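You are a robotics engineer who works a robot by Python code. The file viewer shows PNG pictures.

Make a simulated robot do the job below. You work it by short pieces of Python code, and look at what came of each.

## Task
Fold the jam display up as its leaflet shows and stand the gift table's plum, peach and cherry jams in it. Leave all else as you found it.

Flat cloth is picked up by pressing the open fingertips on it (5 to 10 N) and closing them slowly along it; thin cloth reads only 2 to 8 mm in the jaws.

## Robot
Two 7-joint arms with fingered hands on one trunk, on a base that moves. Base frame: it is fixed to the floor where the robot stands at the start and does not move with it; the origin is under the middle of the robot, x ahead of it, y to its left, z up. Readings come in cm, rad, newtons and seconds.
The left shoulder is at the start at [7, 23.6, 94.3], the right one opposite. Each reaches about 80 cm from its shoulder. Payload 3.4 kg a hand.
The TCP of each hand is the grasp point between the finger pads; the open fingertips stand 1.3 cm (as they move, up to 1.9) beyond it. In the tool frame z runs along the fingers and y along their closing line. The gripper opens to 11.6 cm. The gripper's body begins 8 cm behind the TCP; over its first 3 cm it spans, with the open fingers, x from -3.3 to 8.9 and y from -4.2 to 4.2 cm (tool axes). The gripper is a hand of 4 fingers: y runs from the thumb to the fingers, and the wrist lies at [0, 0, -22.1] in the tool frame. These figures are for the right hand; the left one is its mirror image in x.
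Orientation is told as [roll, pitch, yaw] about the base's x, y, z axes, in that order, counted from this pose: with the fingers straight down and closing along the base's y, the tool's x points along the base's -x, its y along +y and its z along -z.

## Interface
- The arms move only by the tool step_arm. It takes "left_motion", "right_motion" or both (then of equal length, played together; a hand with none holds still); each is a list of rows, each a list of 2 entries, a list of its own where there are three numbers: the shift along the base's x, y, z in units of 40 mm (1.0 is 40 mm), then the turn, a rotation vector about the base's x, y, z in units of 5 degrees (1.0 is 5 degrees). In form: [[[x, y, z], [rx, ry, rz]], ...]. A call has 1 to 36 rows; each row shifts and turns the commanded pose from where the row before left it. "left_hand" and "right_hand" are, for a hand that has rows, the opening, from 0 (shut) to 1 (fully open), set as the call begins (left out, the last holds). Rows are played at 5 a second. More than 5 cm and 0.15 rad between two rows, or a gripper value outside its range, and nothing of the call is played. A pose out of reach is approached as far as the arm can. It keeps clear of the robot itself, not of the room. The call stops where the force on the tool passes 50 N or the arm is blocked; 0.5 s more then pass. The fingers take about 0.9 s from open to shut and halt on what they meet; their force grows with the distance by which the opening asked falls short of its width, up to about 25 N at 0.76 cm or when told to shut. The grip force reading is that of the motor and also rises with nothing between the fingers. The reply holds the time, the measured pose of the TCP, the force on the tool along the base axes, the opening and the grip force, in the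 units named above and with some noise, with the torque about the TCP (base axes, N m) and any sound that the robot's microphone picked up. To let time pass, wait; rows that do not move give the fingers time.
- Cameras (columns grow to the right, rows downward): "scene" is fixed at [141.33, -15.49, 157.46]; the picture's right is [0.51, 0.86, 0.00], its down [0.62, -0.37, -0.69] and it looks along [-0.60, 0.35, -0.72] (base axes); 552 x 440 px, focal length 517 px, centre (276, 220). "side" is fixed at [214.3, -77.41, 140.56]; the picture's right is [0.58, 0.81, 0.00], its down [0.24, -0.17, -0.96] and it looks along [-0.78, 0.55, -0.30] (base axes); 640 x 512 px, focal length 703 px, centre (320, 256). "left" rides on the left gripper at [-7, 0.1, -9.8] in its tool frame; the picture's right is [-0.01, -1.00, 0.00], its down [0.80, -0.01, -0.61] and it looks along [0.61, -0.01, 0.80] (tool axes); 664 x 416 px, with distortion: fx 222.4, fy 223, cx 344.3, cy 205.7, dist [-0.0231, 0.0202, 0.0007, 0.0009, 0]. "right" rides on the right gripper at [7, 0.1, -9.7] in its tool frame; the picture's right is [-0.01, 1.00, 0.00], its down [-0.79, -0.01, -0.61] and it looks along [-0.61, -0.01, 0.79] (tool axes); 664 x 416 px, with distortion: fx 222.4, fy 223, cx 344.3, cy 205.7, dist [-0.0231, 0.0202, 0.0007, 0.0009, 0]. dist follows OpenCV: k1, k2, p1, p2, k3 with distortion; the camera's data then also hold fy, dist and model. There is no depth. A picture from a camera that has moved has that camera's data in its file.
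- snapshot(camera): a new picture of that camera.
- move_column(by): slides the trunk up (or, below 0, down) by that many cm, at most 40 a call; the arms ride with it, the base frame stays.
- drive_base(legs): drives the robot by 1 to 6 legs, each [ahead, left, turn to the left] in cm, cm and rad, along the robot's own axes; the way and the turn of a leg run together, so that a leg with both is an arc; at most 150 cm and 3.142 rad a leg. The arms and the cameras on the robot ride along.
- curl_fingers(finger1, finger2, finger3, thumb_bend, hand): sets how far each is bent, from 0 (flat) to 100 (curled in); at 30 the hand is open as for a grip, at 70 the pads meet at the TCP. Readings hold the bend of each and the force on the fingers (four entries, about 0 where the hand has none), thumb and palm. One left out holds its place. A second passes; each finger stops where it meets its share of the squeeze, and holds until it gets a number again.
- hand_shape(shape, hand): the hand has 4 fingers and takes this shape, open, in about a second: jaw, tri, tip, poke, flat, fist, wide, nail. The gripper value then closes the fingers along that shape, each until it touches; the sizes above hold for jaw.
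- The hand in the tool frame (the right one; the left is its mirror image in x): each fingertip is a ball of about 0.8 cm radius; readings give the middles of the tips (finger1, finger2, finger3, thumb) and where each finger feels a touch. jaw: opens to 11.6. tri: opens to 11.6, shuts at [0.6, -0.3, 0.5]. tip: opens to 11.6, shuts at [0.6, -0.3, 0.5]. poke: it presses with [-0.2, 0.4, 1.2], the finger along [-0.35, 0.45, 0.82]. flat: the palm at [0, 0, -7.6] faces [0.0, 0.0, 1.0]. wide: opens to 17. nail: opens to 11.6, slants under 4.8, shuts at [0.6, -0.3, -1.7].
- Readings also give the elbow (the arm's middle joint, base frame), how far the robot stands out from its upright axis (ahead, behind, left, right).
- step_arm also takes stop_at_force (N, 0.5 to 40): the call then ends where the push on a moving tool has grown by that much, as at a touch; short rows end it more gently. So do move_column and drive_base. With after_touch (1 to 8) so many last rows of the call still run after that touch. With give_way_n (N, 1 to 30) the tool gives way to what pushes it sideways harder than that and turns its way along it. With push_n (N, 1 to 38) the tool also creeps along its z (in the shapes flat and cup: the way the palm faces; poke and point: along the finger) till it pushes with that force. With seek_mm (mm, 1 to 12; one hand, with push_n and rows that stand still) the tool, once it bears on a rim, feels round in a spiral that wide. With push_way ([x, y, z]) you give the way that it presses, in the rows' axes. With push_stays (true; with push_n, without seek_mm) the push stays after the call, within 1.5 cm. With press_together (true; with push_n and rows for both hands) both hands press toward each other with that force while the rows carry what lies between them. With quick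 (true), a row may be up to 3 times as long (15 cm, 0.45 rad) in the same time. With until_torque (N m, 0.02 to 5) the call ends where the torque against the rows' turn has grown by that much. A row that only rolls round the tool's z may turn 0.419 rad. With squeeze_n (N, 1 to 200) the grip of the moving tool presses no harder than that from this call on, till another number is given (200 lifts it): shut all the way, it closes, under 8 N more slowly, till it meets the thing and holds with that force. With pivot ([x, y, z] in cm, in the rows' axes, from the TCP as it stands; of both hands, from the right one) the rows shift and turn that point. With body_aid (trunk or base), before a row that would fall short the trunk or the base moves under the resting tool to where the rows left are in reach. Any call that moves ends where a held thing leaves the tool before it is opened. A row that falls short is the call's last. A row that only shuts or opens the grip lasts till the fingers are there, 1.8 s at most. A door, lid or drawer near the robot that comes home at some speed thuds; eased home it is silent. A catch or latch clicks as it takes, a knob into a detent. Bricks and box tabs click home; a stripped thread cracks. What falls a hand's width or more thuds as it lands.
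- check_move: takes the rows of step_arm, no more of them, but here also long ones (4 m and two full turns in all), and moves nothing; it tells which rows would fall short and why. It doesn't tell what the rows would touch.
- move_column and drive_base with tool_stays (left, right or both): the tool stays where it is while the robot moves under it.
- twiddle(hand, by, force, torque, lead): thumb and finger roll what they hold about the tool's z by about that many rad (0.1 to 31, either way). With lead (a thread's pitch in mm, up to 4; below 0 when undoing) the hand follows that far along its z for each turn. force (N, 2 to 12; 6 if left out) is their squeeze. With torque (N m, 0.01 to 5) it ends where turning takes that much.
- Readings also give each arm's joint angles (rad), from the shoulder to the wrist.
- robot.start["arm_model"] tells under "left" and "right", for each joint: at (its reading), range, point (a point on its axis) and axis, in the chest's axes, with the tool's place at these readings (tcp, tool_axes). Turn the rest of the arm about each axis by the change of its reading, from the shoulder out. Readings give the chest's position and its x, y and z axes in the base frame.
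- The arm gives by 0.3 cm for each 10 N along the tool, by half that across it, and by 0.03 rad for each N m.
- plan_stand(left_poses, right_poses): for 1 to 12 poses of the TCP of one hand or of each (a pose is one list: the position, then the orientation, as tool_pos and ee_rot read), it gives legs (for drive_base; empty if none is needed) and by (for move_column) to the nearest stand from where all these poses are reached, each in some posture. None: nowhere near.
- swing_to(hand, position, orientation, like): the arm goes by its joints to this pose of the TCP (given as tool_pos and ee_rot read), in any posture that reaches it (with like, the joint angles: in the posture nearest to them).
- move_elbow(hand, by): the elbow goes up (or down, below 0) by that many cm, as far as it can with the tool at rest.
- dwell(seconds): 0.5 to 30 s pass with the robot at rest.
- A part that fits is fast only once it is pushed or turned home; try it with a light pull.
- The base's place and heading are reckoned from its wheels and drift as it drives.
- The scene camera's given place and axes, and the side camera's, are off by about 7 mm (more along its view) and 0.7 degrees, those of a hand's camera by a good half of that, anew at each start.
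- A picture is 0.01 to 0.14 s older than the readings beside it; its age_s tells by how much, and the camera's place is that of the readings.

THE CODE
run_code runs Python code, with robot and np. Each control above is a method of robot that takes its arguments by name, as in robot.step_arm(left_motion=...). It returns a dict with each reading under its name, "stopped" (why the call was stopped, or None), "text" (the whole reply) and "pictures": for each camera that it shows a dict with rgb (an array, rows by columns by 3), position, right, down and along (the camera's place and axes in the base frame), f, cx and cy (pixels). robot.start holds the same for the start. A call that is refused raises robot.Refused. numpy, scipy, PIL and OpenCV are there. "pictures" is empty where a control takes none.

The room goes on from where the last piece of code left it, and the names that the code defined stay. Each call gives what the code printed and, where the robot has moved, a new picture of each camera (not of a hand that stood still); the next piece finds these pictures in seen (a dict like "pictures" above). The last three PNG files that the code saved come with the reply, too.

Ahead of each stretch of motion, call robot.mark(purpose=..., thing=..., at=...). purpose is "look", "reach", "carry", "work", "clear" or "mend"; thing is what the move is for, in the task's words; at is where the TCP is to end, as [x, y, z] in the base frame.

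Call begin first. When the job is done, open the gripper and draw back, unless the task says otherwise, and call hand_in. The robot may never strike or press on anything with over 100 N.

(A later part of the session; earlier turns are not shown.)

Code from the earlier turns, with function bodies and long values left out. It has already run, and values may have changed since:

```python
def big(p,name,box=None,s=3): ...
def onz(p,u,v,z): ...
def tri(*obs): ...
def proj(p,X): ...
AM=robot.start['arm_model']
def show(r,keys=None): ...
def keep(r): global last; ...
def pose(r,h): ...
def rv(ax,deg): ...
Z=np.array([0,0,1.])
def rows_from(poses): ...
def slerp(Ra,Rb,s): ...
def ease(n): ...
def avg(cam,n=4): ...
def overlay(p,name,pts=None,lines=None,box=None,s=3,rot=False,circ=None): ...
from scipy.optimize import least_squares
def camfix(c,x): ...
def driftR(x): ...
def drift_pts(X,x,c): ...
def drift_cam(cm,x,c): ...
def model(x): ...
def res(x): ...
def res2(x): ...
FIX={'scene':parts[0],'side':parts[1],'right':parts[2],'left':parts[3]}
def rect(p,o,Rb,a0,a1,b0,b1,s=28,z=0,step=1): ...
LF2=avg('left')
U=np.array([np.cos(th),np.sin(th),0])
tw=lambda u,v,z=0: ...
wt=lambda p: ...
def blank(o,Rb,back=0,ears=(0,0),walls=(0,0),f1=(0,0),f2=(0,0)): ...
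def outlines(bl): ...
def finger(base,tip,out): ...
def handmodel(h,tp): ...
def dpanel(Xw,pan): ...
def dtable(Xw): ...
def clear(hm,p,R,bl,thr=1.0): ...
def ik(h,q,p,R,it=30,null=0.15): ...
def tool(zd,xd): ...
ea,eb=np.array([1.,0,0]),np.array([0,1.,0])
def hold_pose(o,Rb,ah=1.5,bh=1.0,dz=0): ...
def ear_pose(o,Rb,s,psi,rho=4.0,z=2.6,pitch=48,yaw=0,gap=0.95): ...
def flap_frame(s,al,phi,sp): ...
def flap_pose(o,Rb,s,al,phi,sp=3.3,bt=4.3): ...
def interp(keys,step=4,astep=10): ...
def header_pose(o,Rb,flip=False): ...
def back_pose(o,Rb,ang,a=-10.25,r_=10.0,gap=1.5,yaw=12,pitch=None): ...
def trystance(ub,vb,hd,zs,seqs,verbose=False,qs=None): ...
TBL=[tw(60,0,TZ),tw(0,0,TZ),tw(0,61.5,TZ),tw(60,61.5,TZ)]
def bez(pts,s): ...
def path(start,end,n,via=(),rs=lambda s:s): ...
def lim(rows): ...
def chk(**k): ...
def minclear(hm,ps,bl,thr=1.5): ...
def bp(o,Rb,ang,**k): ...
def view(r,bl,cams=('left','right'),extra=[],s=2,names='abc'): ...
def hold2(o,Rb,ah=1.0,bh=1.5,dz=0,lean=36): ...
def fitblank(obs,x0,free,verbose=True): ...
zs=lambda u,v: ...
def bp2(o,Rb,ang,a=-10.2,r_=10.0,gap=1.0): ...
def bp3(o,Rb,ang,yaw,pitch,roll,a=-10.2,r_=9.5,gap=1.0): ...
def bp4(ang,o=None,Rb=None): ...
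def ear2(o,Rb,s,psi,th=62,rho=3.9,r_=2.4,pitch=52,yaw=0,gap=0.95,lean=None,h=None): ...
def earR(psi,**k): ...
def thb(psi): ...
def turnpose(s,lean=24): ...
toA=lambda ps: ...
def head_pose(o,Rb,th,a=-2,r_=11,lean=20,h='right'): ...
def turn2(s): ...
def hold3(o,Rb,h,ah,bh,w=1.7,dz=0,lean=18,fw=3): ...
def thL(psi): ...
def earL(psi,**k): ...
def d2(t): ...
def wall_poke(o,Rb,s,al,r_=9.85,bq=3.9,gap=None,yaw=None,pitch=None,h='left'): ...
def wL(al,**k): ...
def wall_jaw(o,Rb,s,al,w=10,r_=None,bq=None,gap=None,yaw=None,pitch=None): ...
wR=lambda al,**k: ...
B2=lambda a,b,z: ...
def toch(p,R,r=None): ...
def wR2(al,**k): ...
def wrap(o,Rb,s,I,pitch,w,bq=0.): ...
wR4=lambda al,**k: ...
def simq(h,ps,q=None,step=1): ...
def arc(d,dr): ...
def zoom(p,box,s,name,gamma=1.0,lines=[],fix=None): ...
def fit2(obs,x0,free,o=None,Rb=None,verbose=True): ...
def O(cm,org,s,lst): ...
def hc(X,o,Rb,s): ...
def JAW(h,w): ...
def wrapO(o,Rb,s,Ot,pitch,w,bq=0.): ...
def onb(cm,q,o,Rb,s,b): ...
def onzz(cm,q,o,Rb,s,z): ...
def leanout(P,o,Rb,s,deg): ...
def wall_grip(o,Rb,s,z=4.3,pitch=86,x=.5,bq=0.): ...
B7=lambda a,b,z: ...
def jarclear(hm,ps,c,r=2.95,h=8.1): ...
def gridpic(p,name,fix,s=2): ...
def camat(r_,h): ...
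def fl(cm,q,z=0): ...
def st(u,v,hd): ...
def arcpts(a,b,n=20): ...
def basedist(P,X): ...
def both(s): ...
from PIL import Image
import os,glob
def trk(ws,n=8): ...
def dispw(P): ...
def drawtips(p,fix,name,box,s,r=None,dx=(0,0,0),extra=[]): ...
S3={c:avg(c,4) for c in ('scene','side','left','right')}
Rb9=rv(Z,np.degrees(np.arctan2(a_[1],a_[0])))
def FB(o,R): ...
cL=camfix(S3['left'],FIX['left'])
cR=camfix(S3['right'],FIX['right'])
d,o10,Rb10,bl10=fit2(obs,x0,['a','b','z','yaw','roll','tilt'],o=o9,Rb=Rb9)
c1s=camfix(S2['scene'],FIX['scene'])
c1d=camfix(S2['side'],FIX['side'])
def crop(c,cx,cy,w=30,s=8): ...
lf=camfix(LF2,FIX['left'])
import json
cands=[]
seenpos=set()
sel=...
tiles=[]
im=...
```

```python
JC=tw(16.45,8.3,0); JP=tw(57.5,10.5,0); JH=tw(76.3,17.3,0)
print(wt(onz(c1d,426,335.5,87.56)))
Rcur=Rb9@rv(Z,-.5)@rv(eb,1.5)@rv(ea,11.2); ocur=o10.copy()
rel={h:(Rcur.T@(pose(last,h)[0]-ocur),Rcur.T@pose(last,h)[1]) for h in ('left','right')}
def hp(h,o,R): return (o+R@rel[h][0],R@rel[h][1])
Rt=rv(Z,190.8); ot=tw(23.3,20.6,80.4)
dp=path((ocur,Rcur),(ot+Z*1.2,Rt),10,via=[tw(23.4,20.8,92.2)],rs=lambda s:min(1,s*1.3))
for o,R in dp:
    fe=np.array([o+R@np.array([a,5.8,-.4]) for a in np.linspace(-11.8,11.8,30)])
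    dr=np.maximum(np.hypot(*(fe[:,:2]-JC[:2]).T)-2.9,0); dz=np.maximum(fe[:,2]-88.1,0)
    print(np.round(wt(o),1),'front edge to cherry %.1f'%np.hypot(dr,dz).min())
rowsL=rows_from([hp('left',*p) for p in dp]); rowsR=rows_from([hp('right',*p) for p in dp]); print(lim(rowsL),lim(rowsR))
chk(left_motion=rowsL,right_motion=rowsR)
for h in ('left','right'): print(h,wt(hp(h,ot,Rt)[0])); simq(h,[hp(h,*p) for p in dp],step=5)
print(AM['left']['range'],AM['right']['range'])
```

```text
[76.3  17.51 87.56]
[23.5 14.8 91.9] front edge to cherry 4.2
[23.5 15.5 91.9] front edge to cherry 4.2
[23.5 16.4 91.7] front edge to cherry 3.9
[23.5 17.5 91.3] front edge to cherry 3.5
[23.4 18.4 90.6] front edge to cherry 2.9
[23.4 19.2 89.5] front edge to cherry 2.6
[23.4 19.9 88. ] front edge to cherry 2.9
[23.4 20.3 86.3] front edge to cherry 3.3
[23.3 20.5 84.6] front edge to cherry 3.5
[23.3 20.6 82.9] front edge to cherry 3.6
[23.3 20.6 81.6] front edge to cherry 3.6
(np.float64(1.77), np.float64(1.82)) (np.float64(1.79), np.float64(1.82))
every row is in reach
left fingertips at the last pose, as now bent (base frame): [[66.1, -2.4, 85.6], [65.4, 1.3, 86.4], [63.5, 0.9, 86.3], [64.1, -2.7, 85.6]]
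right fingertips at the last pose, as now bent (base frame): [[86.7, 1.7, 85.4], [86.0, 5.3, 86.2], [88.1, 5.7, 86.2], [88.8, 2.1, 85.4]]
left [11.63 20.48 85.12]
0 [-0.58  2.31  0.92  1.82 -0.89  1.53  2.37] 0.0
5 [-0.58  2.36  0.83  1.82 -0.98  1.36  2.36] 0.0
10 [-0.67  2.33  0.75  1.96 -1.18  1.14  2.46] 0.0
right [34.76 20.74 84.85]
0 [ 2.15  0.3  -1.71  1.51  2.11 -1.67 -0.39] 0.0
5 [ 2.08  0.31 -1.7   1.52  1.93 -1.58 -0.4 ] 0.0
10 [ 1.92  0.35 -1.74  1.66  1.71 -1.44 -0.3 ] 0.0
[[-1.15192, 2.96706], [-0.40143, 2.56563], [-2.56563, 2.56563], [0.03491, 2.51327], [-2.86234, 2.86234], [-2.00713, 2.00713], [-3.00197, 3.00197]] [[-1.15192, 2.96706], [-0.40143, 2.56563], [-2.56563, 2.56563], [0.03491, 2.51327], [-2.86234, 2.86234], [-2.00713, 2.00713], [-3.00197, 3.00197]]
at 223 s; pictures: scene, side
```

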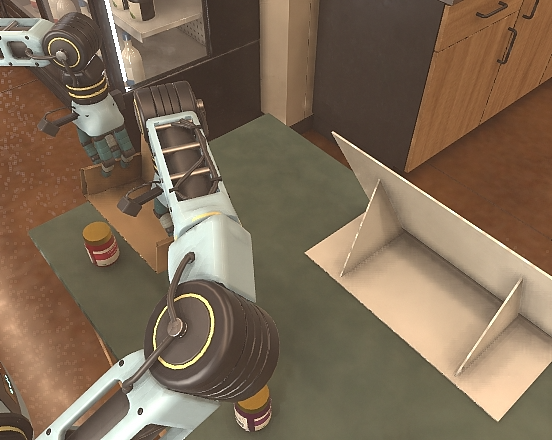

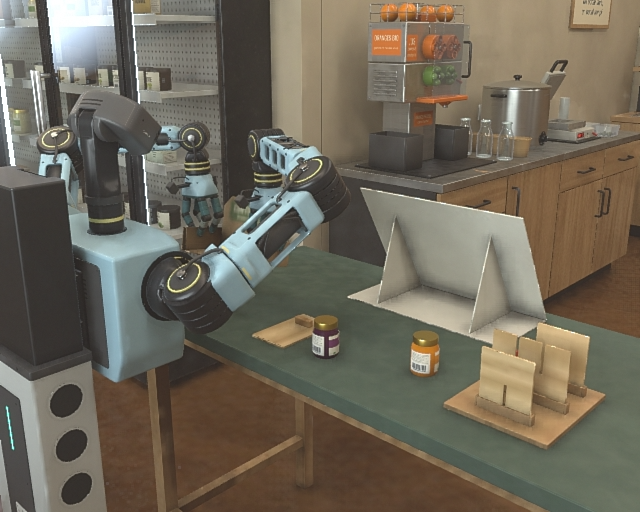

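```python
def TD(h,az,lean=None):
    c=rv(Z,10.8+az)@np.array([1.,0,0]); R=tool([0,0,-1],c if h=='right' else -c)
    return R
def seg(h,p0,az0,p1,az1,n,via=(),rs=lambda s:s):
    return [(bez([p0,*via,p1],s),TD(h,az0+(az1-az0)*rs(s))) for s in ease(n)]
def simseq(h,q,segs):
    for name,ps in segs:
        worst=0; qs=[]
        for p,R in ps:
            q,e,el=ik(h,q,*toch(p,R),it=20); worst=max(worst,e); qs.append(q)
        qs=np.array(qs); print(h,name,'q',np.round(q,2),'worst %.1f'%worst,'maxstep %.2f'%np.abs(np.diff(qs,axis=0)).max(),'elb',np.round(el,0))
    return q
zg=87.4
slot=lambda a,z=zg+.35:tw(23.3-a,20.6,z)
qL=np.array([-0.67,2.33,0.75,1.96,-1.18,1.14,2.46]); qR=np.array([1.92,0.35,-1.74,1.66,1.71,-1.44,-0.3])
simseq('left',qL,[('away',seg('left',tw(11.6,20.5,89),-90,tw(4,8,98),-118,8)),('cherry',seg('left',tw(4,8,98),-118,JC+Z*zg,-118,8,via=[JC+Z*98])),
  ('slot',seg('left',JC+Z*zg,-118,slot(7),-270,24,via=[JC+Z*104,slot(7,104)]))])
simseq('right',qR,[('plum',seg('right',tw(34.8,20.7,89),-90,JP+Z*zg,-97,10,via=[JP+Z*98])),('mid',seg('right',JP+Z*zg,-97,slot(0),-270,24,via=[JP+Z*104,slot(0,104)])),
  ('peach',seg('right',slot(0),-270,JH+Z*zg,-256,18,via=[slot(0,104),JH+Z*104])),('rslot',seg('right',JH+Z*zg,-256,slot(-7),-90,24,via=[JH+Z*104,slot(-7,104)]))])
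```

```text
left away q [-0.09  2.1   0.58  2.06 -0.89  1.68  1.81] worst 0.0 maxstep 0.10 elb [10. 46. 15.]
left cherry q [-0.58  2.36  0.86  2.22 -0.98  1.28  2.2 ] worst 0.0 maxstep 0.08 elb [20. 41. 17.]
left slot q [-0.89  2.51  0.99  1.7  -1.04  1.39 -0.69] worst 0.0 maxstep 0.16 elb [26. 38. 14.]
right plum q [ 2.01  1.19 -1.73  2.15  1.84 -1.69 -0.5 ] worst 0.0 maxstep 0.14 elb [ 18. -48.   5.]
right mid q [ 1.89 -0.15 -1.72  1.    1.94 -1.59  2.68] worst 0.0 maxstep 0.17 elb [ 32. -17.   8.]
right peach q [ 1.98  1.32 -1.77  1.6   1.68 -1.76  1.6 ] worst 0.0 maxstep 0.15 elb [ 16. -49.   3.]
right rslot q [ 1.88  0.13 -1.68  1.3   1.89 -1.59 -0.43] worst 0.0 maxstep 0.11 elb [ 33. -24.   8.]
at 223 s; pictures: none, as the robot has not moved
```

```python
robot.mark(purpose='carry',thing='jam display',at=hp('right',ot,Rt)[0].round(1).tolist())
r=keep(robot.step_arm(left_motion=rowsL,right_motion=rowsR)); show(r)
if r['stopped'] is None and abs(r['left_ft_force'][2])<3 and abs(r['right_ft_force'][2])<3:
    dn=[[[0,0,-.3/4],[0,0,0]]]*6
    r=keep(robot.step_arm(left_motion=dn,right_motion=dn,stop_at_force=2.5)); show(r)
```

```text
t 225.6 stopped None
left [64.74 -1.06 86.39] rot [  2.9  10.9 -78.8] F [2.1, -0.1, 0.1] w 0.7 ff 18.1 jaw q [-0.74  2.27  0.84  1.97 -1.24  1.21  2.49] elb [ 47.36 -30.36 113.26]
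right [87.42  3.8  86.19] rot [  0.2 -11.2 101. ] F [-1.1, 0.1, -0.7] w 0.55 ff 10.3 jaw q [ 2.05  0.32 -1.87  1.66  1.83 -1.33 -0.33] elb [117.32  -8.42 112.14]
base [93.37, -43.98, 1.743] chest [93.51, -43.82, 100.15]
  | left joints allow a turn about the tool's z of: [5.411, -0.698]
  | right joints allow a turn about the tool's z of: [3.665, -2.618]
t 227.3 stopped stopped in row 6 (left hand): the force on the tool changed by as much as was asked; the commanded pose now lies on the row's line, as far along as the tool got
left [64.8  -0.76 85.07] rot [  2.9  10.9 -78.8] F [1.3, 0.2, 1.0] w 0.7 ff 17.5 jaw q [-0.76  2.27  0.84  1.98 -1.27  1.19  2.5 ] elb [ 47.55 -29.74 112.68]
right [87.4   3.73 85.05] rot [  0.3 -11.2 101. ] F [-1.7, -0.7, 0.4] w 0.55 ff 9.7 jaw q [ 2.03  0.32 -1.88  1.67  1.8  -1.32 -0.31] elb [117.56  -8.02 111.69]
base [93.37, -43.98, 1.743] chest [93.6, -43.93, 100.24]
  | left joints allow a turn about the tool's z of: [5.411, -0.524]
  | right joints allow a turn about the tool's z of: [3.665, -2.618]
  | stopped in row 6 (left hand): the force on the tool changed by as much as was asked; the commanded pose now lies on the row's line, as far along as the tool got
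at 227 s; pictures: scene, right, left, side
```

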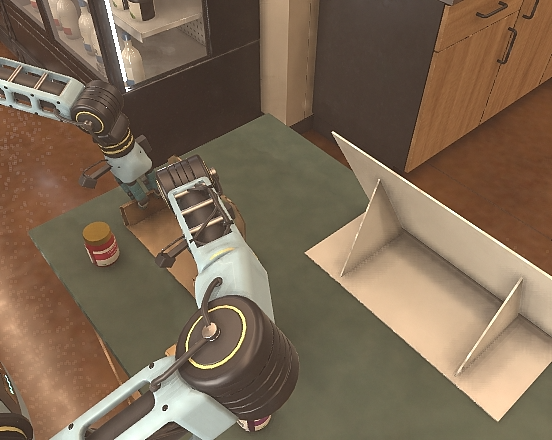

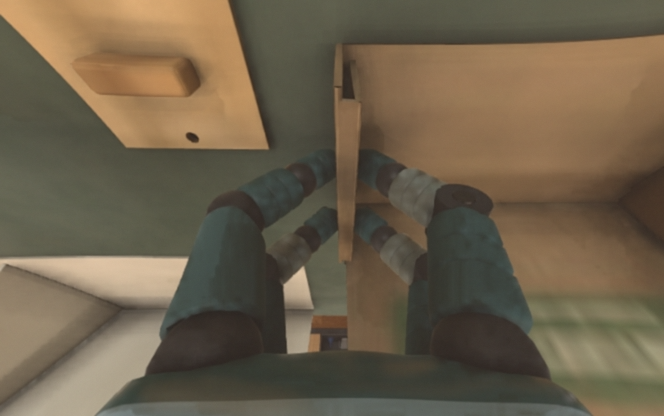

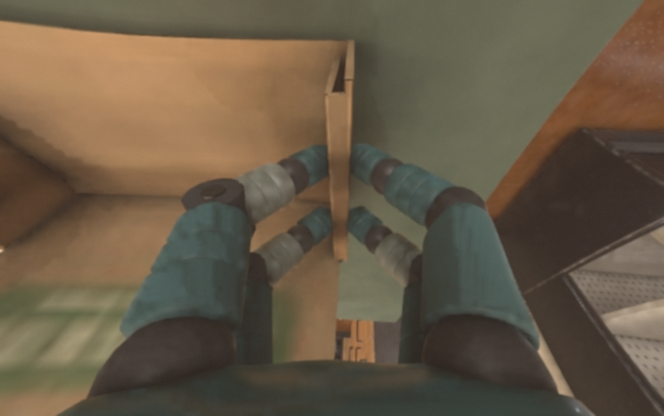

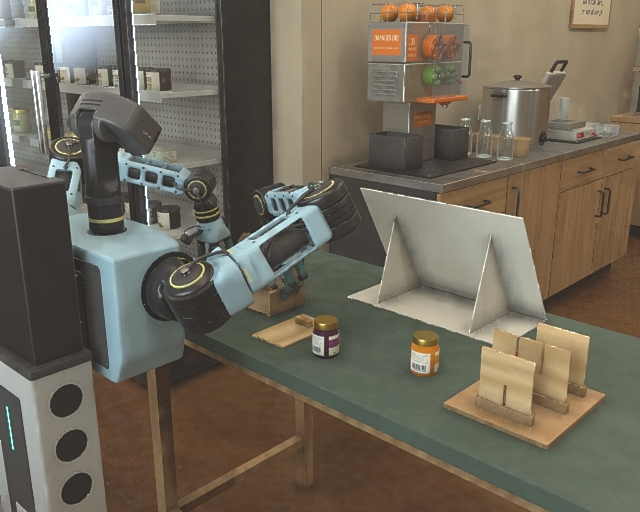

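```python
bl=FB(ot,Rt)
pL0=pose(last,'left'); pR0=pose(last,'right')
N=12
psL=path(pL0,(tw(5,6,95),TD('left',-118)),N,via=[pL0[0]+Z*9,tw(7,12,95.5)],rs=lambda s:np.clip((s-.12)/.88,0,1))
psR=path(pR0,(JP+Z*93.5,TD('right',-97)),N,via=[pR0[0]+Z*10,tw(52,12,96)],rs=lambda s:np.clip((s-.12)/.88,0,1))
def dense(ps,k=3):
    out=[]
    for (p0,Ra),(p1,Rb) in zip(ps[:-1],ps[1:]): out+=[(p0+(p1-p0)*s,slerp(Ra,Rb,s)) for s in np.arange(k)/k]
    return out+[ps[-1]]
for h,ps in (('left',psL),('right',psR)):
    hm=handmodel(h,JAW(h,7.0)); print(h,minclear(hm,dense(ps),bl,2.0),[jarclear(hm,dense(ps),J) for J in (JC,JP,JH)],lim(rows_from(ps)))
    print([np.round(wt(p),1).tolist() for p,R in ps])
z0=[[0,0,0],[0,0,0]]
rowsL=[z0]+rows_from(psL); rowsR=[z0]+rows_from(psR)
chk(left_motion=rowsL,right_motion=rowsR)
```

```text
left {} [np.float64(4.51), np.float64(37.25), np.float64(55.37)] (np.float64(2.22), np.float64(3.57))
[[11.7, 20.6, 85.1], [11.7, 20.5, 86.4], [11.5, 20.2, 88.0], [11.2, 19.6, 89.7], [10.7, 18.6, 91.2], [10.0, 17.2, 92.6], [9.1, 15.5, 93.6], [8.2, 13.7, 94.3], [7.3, 11.7, 94.8], [6.5, 9.9, 95.0], [5.8, 8.3, 95.1], [5.3, 6.9, 95.1], [5.0, 6.0, 95.0]]
right {} [np.float64(12.22), np.float64(4.43), np.float64(12.5)] (np.float64(3.53), np.float64(1.57))
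[[34.8, 20.8, 85.0], [34.9, 20.7, 86.5], [35.5, 20.4, 88.3], [36.7, 19.8, 90.1], [38.6, 18.9, 91.7], [41.1, 17.6, 93.0], [44.1, 16.2, 94.0], [47.2, 14.7, 94.5], [50.3, 13.3, 94.7], [52.9, 12.2, 94.5], [55.1, 11.3, 94.2], [56.6, 10.8, 93.9], [57.5, 10.5, 93.5]]
every row is in reach
left fingertips at the last pose, as now bent (base frame): [[61.3, -18.5, 94.7], [62.4, -14.8, 94.7], [60.6, -14.3, 94.7], [59.4, -17.9, 94.7]]
right fingertips at the last pose, as now bent (base frame): [[110.7, -4.1, 93.1], [110.5, -0.4, 93.1], [112.6, -0.2, 93.1], [112.8, -4.0, 93.1]]
at 227 s; pictures: scene, side
```

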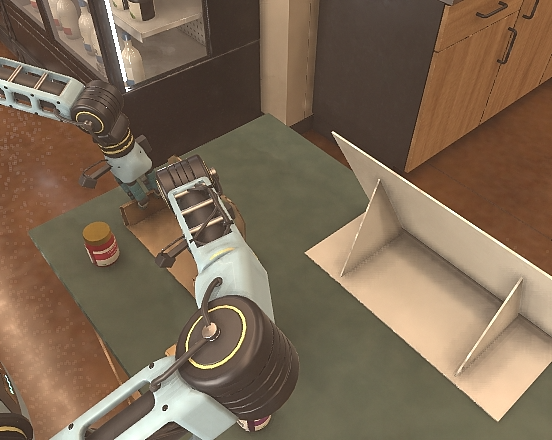

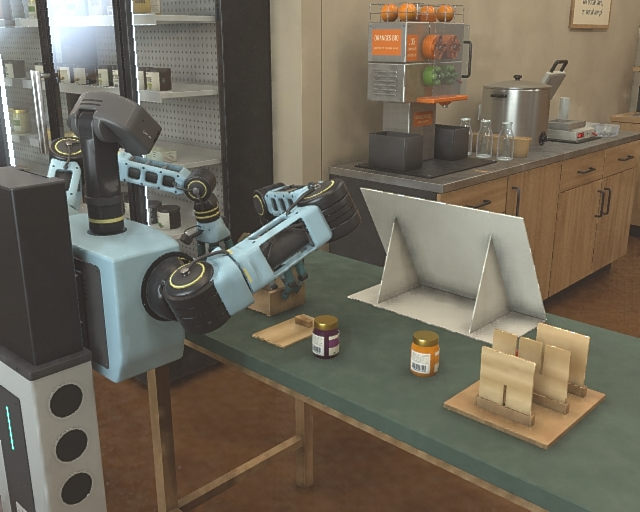

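```python
robot.mark(purpose='clear',thing='jam display',at=pR0[0].round(1).tolist())
r=keep(robot.step_arm(left_motion=[z0],right_motion=[z0],left_hand=.6,right_hand=.6)); show(r)
if r['left_width']>3 and r['right_width']>3:
    robot.mark(purpose='reach',thing='plum jam',at=psR[-1][0].round(1).tolist())
    r=keep(robot.step_arm(left_motion=rowsL[1:],right_motion=rowsR[1:])); show(r)
```

```text
t 228.7 stopped None
left [64.76 -0.8  85.07] rot [  2.9  10.9 -78.8] F [0.6, -0.5, 0.0] w 6.98 ff 0.0 jaw q [-0.76  2.26  0.84  1.98 -1.27  1.19  2.5 ] elb [ 47.4  -29.72 112.77]
right [87.42  3.73 85.07] rot [  0.2 -11.1 101. ] F [-0.6, 0.3, 0.5] w 6.91 ff 0.0 jaw q [ 2.03  0.32 -1.88  1.67  1.81 -1.32 -0.31] elb [117.69  -8.41 111.18]
base [93.37, -43.98, 1.743] chest [93.6, -43.94, 100.24]
  | left joints allow a turn about the tool's z of: [5.411, -0.524]
  | right joints allow a turn about the tool's z of: [3.665, -2.618]
t 231.6 stopped None
left [ 61.19 -16.38  95.18] rot [   0.     0.4 -107.2] F [0.2, 0.5, 0.0] w 6.99 ff 0.1 jaw q [-0.37  1.87  0.92  2.22 -1.02  1.79  2.01] elb [ 43.54 -39.87 109.1 ]
right [111.74  -2.12  93.67] rot [ 0.3 -0.4 93.9] F [-0.4, -0.3, 1.3] w 6.94 ff 0.0 jaw q [ 2.29  1.12 -1.85  2.06  2.01 -1.75 -0.55] elb [137.28 -18.2  108.79]
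base [93.37, -43.98, 1.743] chest [93.6, -43.95, 100.06]
  | left joints allow a turn about the tool's z of: [5.061, -1.047]
  | right joints allow a turn about the tool's z of: [3.665, -2.443]
at 232 s; pictures: scene, right, left, side
```

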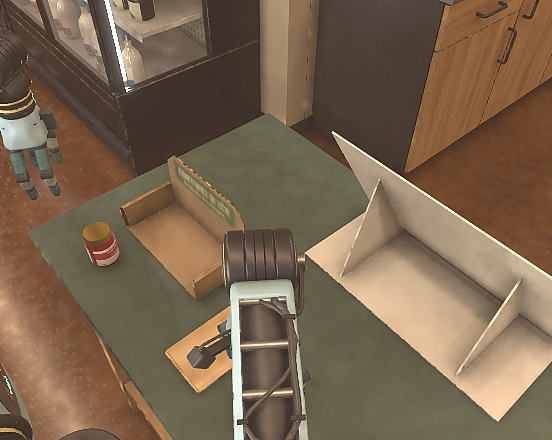

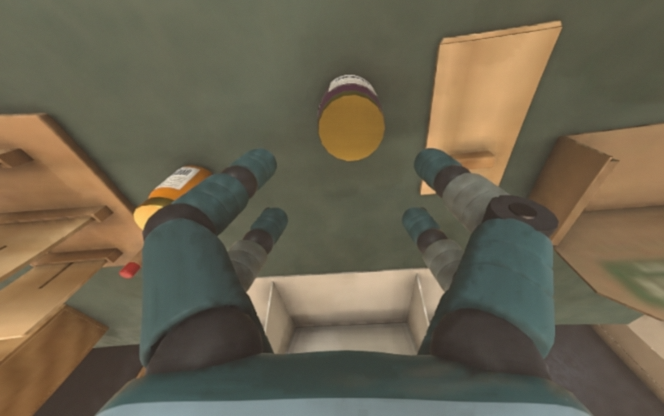

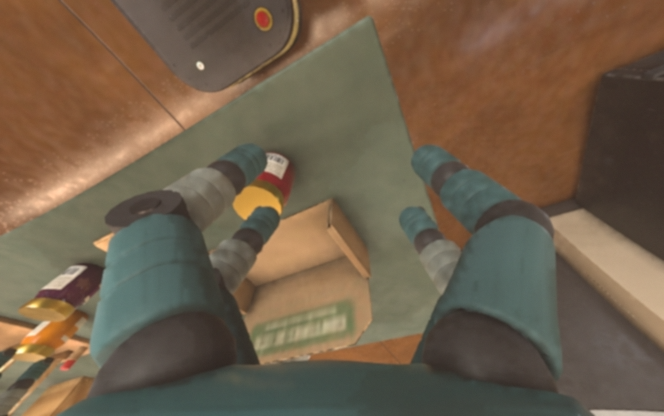

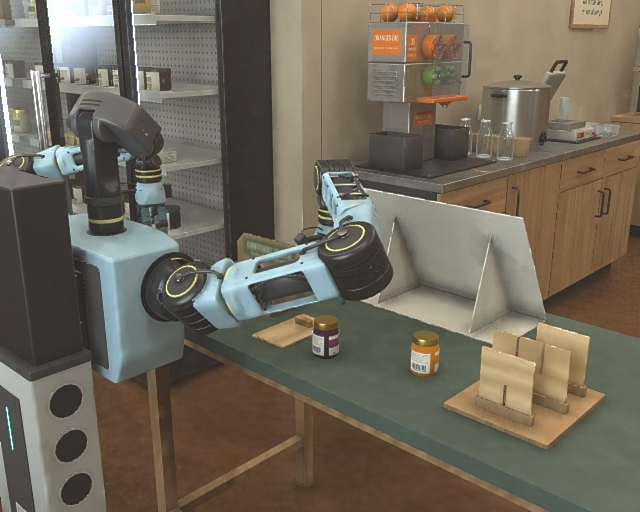

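```python
S4={c:avg(c,4) for c in ('scene','side','left','right')}
C4={c:camfix(S4[c],FIX[c]) for c in S4}
def jar(J,z0=80,H=7.6,rl=2.5,rb=2.9,hl=1.5):
    t=np.linspace(0,2*np.pi,25); ci=lambda r,z:np.stack([J[0]+r*np.cos(t),J[1]+r*np.sin(t),np.full_like(t,z0+z)],1)
    return [ci(rl,H),ci(rl,H-hl),ci(rb,.3)]
overlay(C4['right'],'a.png',None,[],box=(300,60,400,180),s=8)
overlay(C4['right'],'b.png',None,outlines(bl)+jar(JP)+jar(JH),s=2.2)
overlay(C4['left'],'c.png',None,outlines(bl)+jar(JP)+jar(JH)+jar(JC)+[TBL],box=(0,100,450,400),s=3.2)
```

```text
at 232 s; pictures: a.png, b.png, c.png
```

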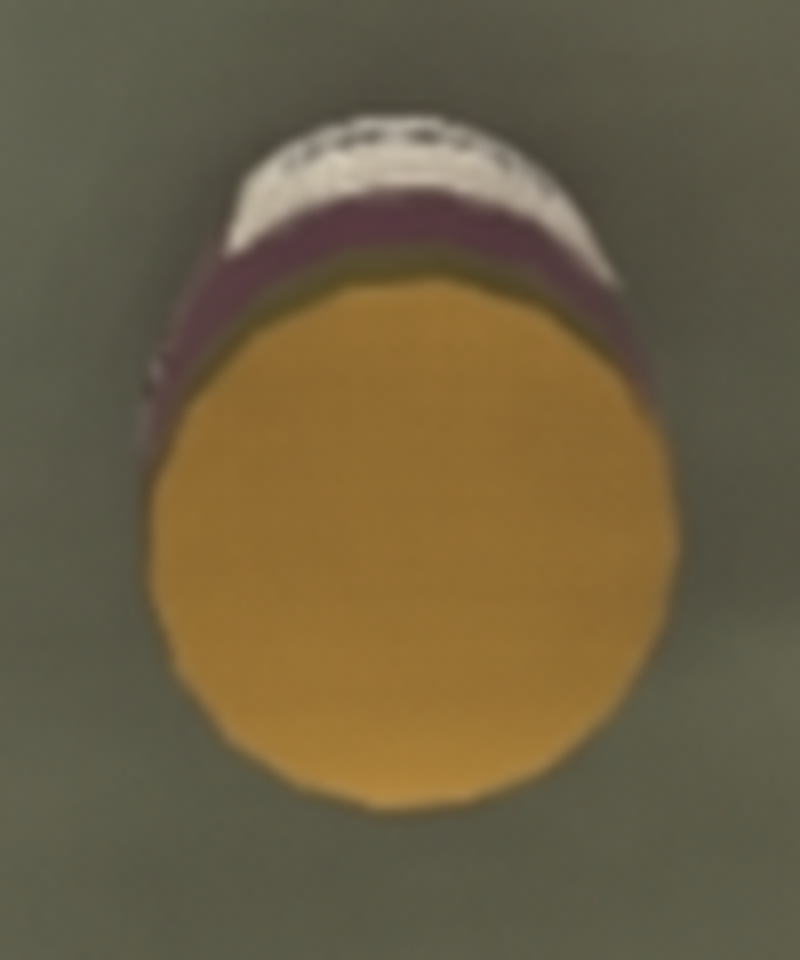

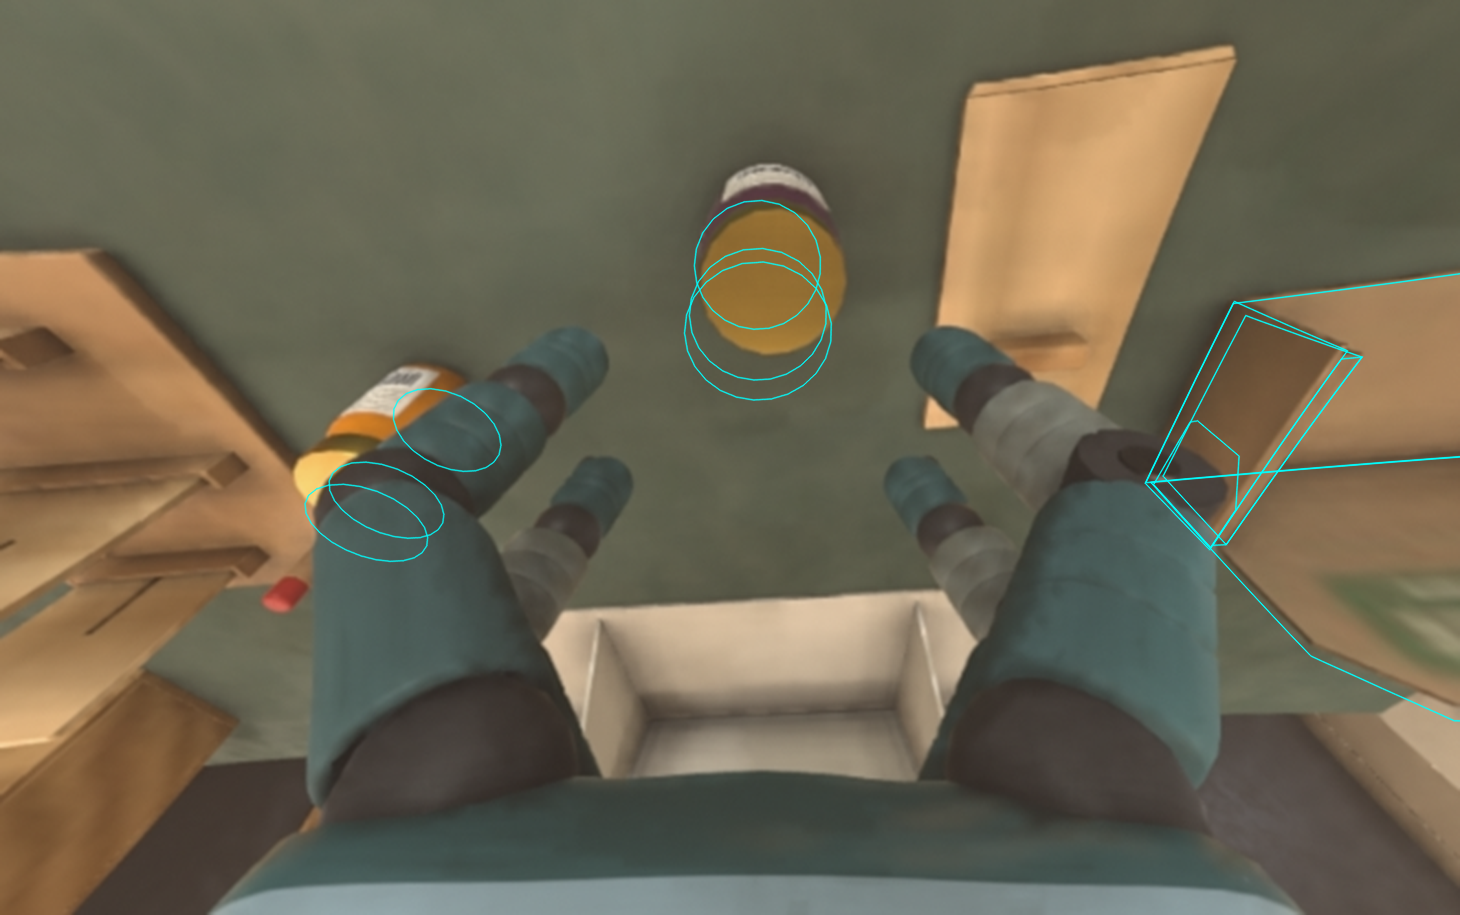

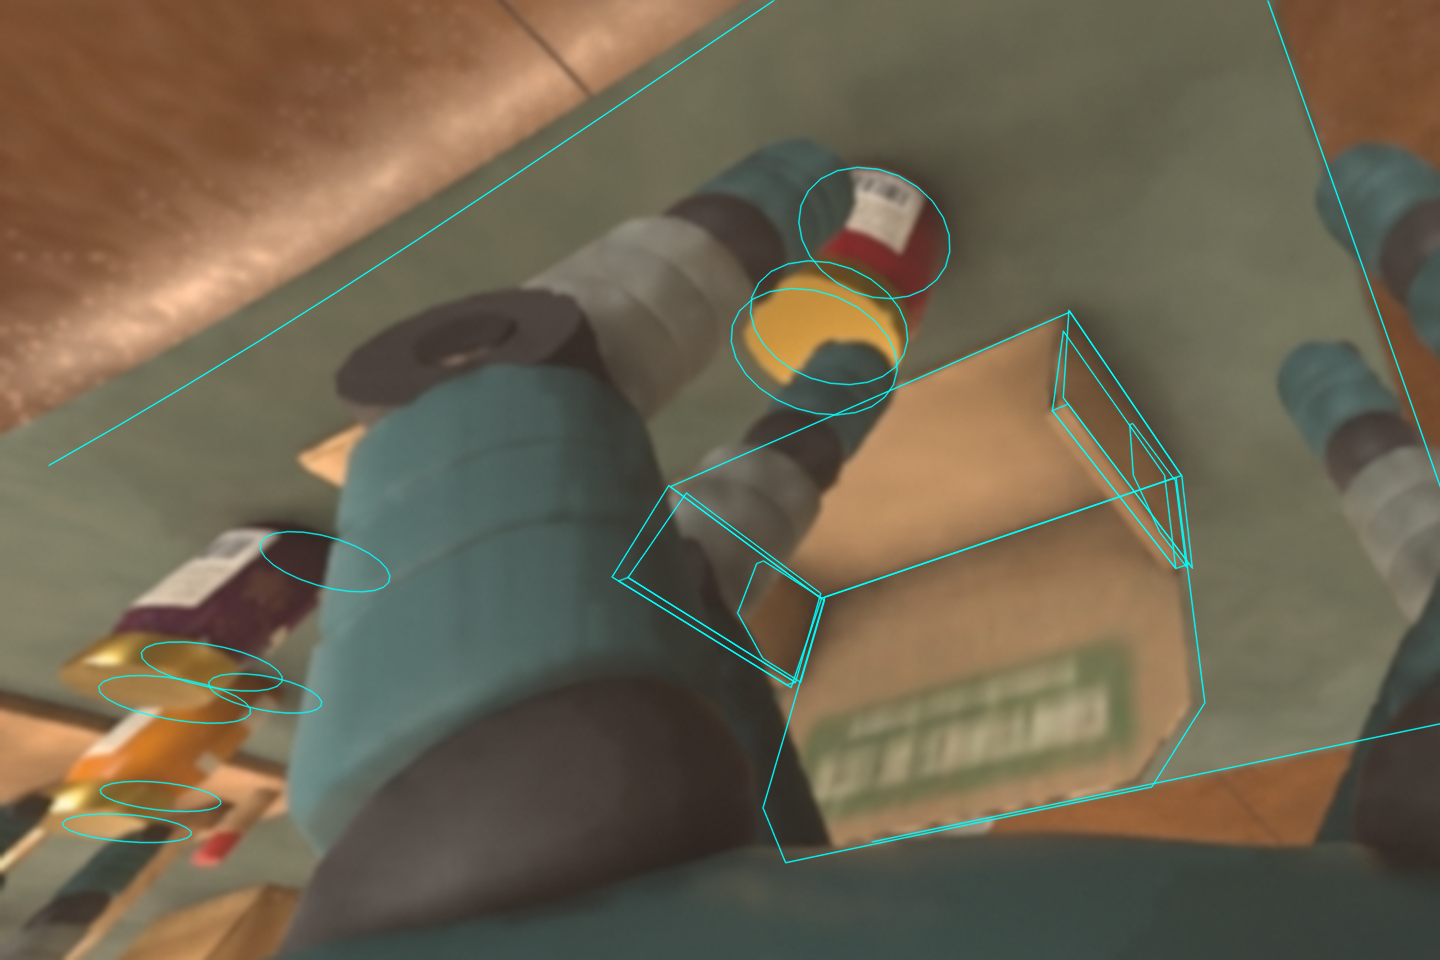

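```python
overlay(cR,'a.png',None,[],box=(0,0,160,90),s=8)
overlay(C4['left'],'b.png',None,[],box=(210,140,310,240),s=9)
overlay(cL,'c.png',None,[],box=(240,0,360,60),s=9)
```

```text
at 232 s; pictures: a.png, b.png, c.png
```

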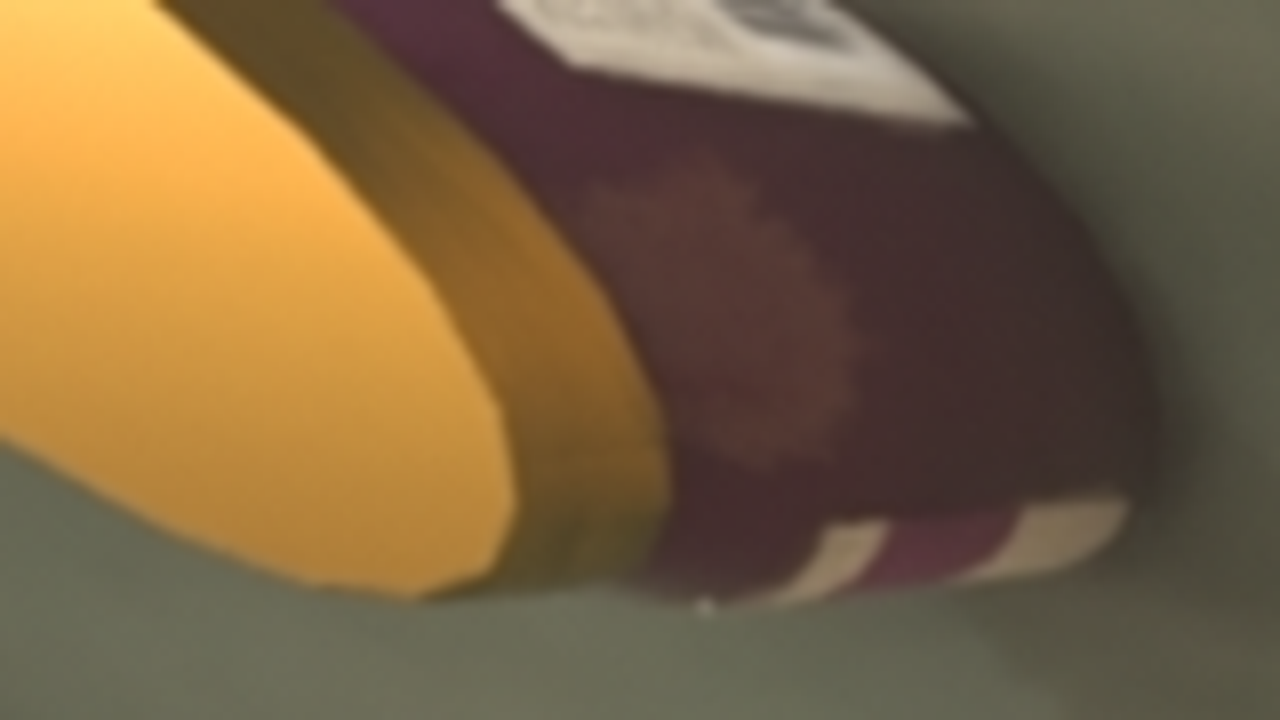

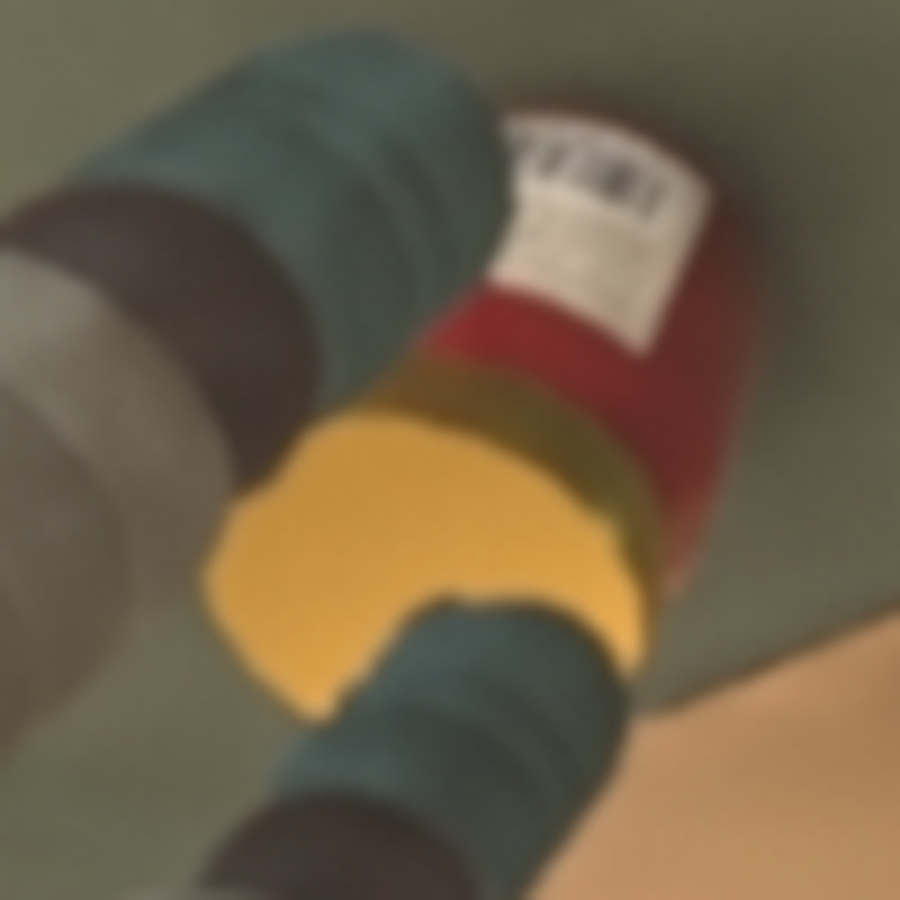

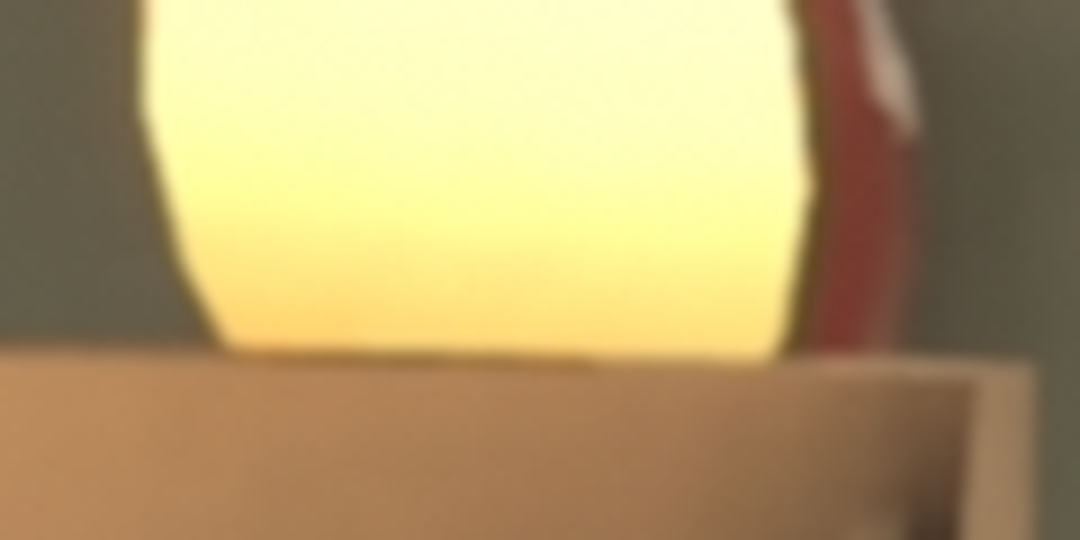

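```python
def PX(c,org,s,l): return [(c,np.array(org)+np.array(q)/s) for q in l]
def fitc(obs,x0,free):
    def f(v):
        x=np.array(x0,float); x[free]=v
        return np.array([np.hypot(*(onz(c,*q,x[2])[:2]-x[:2]))-x[3] for c,q in obs])
    s=least_squares(f,np.array(x0,float)[free]); x=np.array(x0,float); x[free]=s.x
    print('centre',np.round(wt(x[:3]),2),'r %.2f rms %.2f'%(x[3],np.sqrt(np.mean(s.fun**2)))); return x
oP1=PX(C4['right'],(300,60),8,[(150,550),(155,490),(190,405),(260,330),(345,288),(440,280),(540,312),(620,375),(665,450),(680,540),(660,630),(615,710),(545,775),(470,800),(385,808),(300,785),(230,740),(178,670)])
oP2=PX(cR,(0,0),8,[(158,3),(300,130),(425,275),(498,400),(515,500),(490,570),(415,597),(310,585),(160,522),(3,440)])
xP=fitc(oP1+oP2,[*JP[:2],87.6,2.5],[0,1,2,3])
_=fitc(oP1,[*JP[:2],87.6,2.5],[0,1,3]); _=fitc(oP2,[*JP[:2],87.6,2.5],[0,1,3])
print('lid lower edge'); _=fitc(PX(cR,(0,0),8,[(330,5),(470,130),(595,280),(660,400),(670,490),(650,555)]),[xP[0],xP[1],86,xP[3]],[2])
print('bottom'); _=fitc(PX(cR,(0,0),8,[(850,5),(985,130),(1100,260),(1155,360),(1160,460)])+PX(C4['right'],(300,60),8,[(400,108),(300,135),(520,150)]),[xP[0],xP[1],80.3,2.8],[2,3])
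oC1=PX(C4['left'],(210,140),9,[(205,580),(245,660),(310,718),(350,418),(420,422),(520,455),(605,520),(640,590),(640,660)])
oC2=PX(cL,(240,0),9,[(143,5),(143,100),(180,260),(228,348),(788,5),(810,185),(782,350)])
xC=fitc(oC1+oC2,[*JC[:2],87.6,2.5],[0,1,2,3])
```

```text
centre [56.76  8.87 87.49] r 2.32 rms 0.08
centre [56.79  8.91 87.6 ] r 2.33 rms 0.01
centre [56.65  8.68 87.6 ] r 2.36 rms 0.02
lid lower edge
centre [56.76  8.87 86.15] r 2.32 rms 0.09
bottom
centre [56.76  8.87 80.64] r 2.65 rms 0.08
centre [15.68  7.96 87.79] r 2.33 rms 0.05
at 232 s; pictures: none, as the robot has not moved
```

```python
JP=tw(56.78,8.9,0); JC=tw(15.7,8.0,0); zg=87.15
cmdR=psR[-1]
ps=path(cmdR,(JP+Z*zg,TD('right',-97)),6,via=[JP+Z*92.5])
hm=handmodel('right',JAW('right',7.0)); print(jarclear(hm,dense(ps),JP,2.7,7.6),jarclear(hm,dense(ps),JP,2.35,7.6))
robot.mark(purpose='reach',thing='plum jam',at=ps[-1][0].round(1).tolist())
r=keep(robot.step_arm(right_motion=rows_from(ps))); show(r); cmdR=ps[-1]
print(wt(pose(r,'right')[0]))
if r['stopped'] is None and abs(r['right_ft_force'][2])<3:
    r=keep(robot.step_arm(right_motion=[z0],right_hand=0,squeeze_n=20)); show(r)
    print(r['right_fingertips'],r['right_touch'],r['right_finger forces'])
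```

```text
1.19 1.54
t 233.4 stopped None
left [ 61.21 -16.43  95.15] rot [  -0.1    0.3 -107.1] F [-0.7, -0.1, -0.5] w 6.99 ff 0.1 jaw q [-0.37  1.87  0.92  2.22 -1.02  1.79  2.01] elb [ 43.54 -39.87 109.1 ]
right [111.4   -3.93  87.11] rot [ 0.2 -0.3 94. ] F [-0.3, -0.8, 0.3] w 6.94 ff 0.0 jaw q [ 2.18  1.2  -1.9   2.23  1.88 -1.63 -0.47] elb [138.22 -18.73 106.69]
base [93.37, -43.98, 1.743] chest [93.6, -43.96, 100.06]
  | right joints allow a turn about the tool's z of: [3.491, -2.443]
[56.91  8.75 87.11]
t 235.6 stopped None
left [ 61.21 -16.42  95.15] rot [  -0.1    0.3 -107.1] F [-0.3, 0.5, -0.1] w 6.99 ff 0.0 jaw q [-0.37  1.87  0.92  2.22 -1.01  1.79  2.01] elb [ 43.54 -39.87 109.1 ]
right [111.4   -3.93  87.06] rot [ 0.1 -0.2 94. ] F [1.0, -0.7, -0.3] w 3.13 ff 14.0 jaw q [ 2.18  1.2  -1.9   2.23  1.88 -1.63 -0.47] elb [138.22 -18.73 106.69]
base [93.37, -43.98, 1.743] chest [93.61, -43.95, 100.06]
  | right joints allow a turn about the tool's z of: [3.491, -2.443]
[[1.89, 2.27, 0.36], [-1.96, 2.69, 0.43], [-1.88, -2.62, 0.47], [1.97, -2.04, 0.43]] [[1.48, 1.86, 0.38], [-1.63, 2.2, 0.44], [-1.53, -2.19, 0.42], [1.59, -1.72, 0.45]] [13.2, 15.6, 14.8, 0.0, 14.4, 0.0]
at 236 s; pictures: scene, right, side
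```

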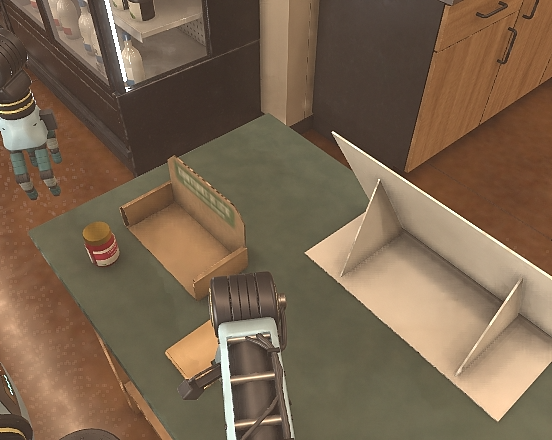

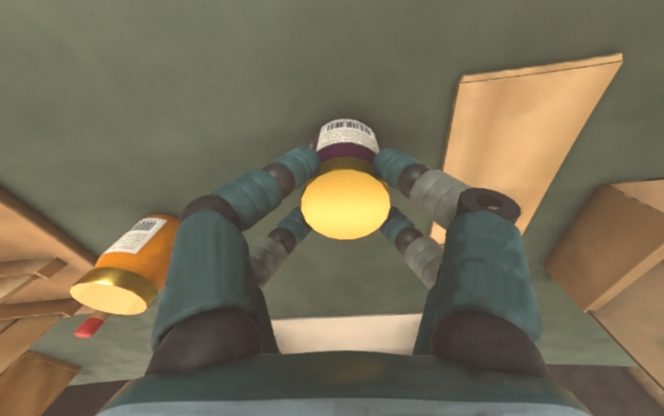

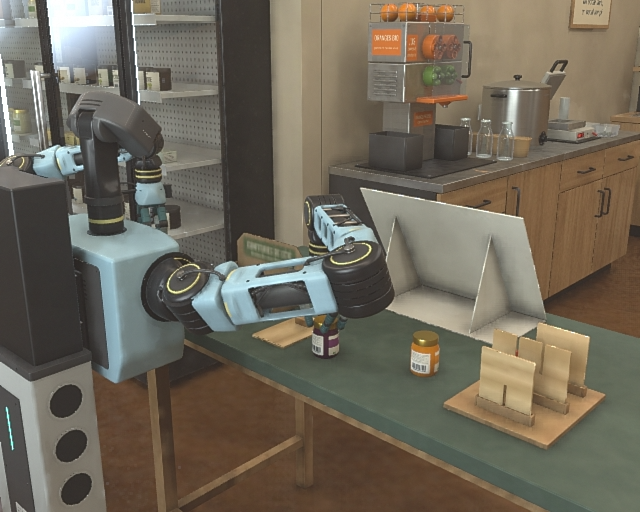

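```python
S5=avg('right',4); c5R=camfix(S5,FIX['right'])
def jcen(r,h):
    T=np.array(r[h+'_fingertips'])[:,:2]; A=np.c_[2*T,np.ones(4)]; s=np.linalg.lstsq(A,(T**2).sum(1),rcond=None)[0]; return np.array([s[0],s[1],0])
jc=jcen(last,'right'); print('jar in tool',jc)
def jarmodel(jc,zb):
    t=np.linspace(0,2*np.pi,12,endpoint=False)
    return np.array([(jc[0]+2.2*np.cos(a),jc[1]+2.2*np.sin(a),z,.5) for a in t for z in np.linspace(zb-.5,2.2,4)])
oD=tw(23.35,20.7,80.4); bl=FB(oD,Rt)
def slotp(a,R,jc,z): X=oD+Rt@np.array([a,0,0]); X=X-R@jc; X[2]=z; return X
def carry(h,P0,az0,P1,az1,n,via,r0=1,r1=4):
    ss=ease(n); k=np.clip((np.arange(n+1)-r0)/(n-r0-r1),0,1); k=.8*k+.2*(3*k**2-2*k**3)
    return [(bez([P0,*via,P1],s),TD(h,az0+(az1-az0)*kk)) for s,kk in zip(ss,k)]
Rend=TD('right',-270); Pend=slotp(0,Rend,jc,zg+.35+1.0)
ps=carry('right',cmdR[0],-97,Pend,-270,27,[cmdR[0]+Z*11,tw(33,17,101),Pend+U*(-.5)+Z*13],r0=1,r1=3)
hm=handmodel('right',last['right_fingertips']); hm['jar']=jarmodel(jc,7.1)
print(minclear(hm,dense(ps),bl,2.5),[jarclear(hm,dense(ps),J) for J in (JC,JH)],lim(rows_from(ps)))
for p,R in ps: print(np.round(wt(p),1),end=' ')
print(); chk(right_motion=rows_from(ps))
overlay(c5R,'a.png',None,[],box=(55,200,195,330),s=8)
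```

```text
jar in tool [-0.31  0.06  0.  ]
{'jar:table': (0.05, 0), 'jar:base': (0.9, 81)} [np.float64(8.16), np.float64(12.37)] (np.float64(2.6), np.float64(8.27))
[56.8  8.9 87.2] [56.7  8.9 88. ] [56.5  9.  89. ] [56.1  9.1 90.1] [55.4  9.4 91.2] [54.5  9.7 92.3] [53.2 10.1 93.4] [51.7 10.7 94.5] [49.9 11.3 95.5] [47.8 12.  96.4] [45.6 12.8 97.1] [43.3 13.6 97.8] [40.9 14.4 98.3] [38.5 15.3 98.7] [36.1 16.1 98.8] [33.9 16.9 98.9] [31.8 17.7 98.7] [30.  18.4 98.3] [28.3 19.  97.8] [26.9 19.5 97.1] [25.8 19.9 96.3] [24.9 20.3 95.3] [24.2 20.6 94.2] [23.8 20.7 93.1] [23.5 20.9 91.9] [23.3 21.  90.7] [23.3 21.  89.5] [23.3 21.  88.5] 
every row is in reach
right fingertips at the last pose, as now bent (base frame): [[77.9, 4.0, 88.1], [79.1, 0.3, 88.1], [73.9, -0.7, 88.1], [73.8, 3.3, 88.1]]
at 236 s; pictures: scene, side, a.png
```

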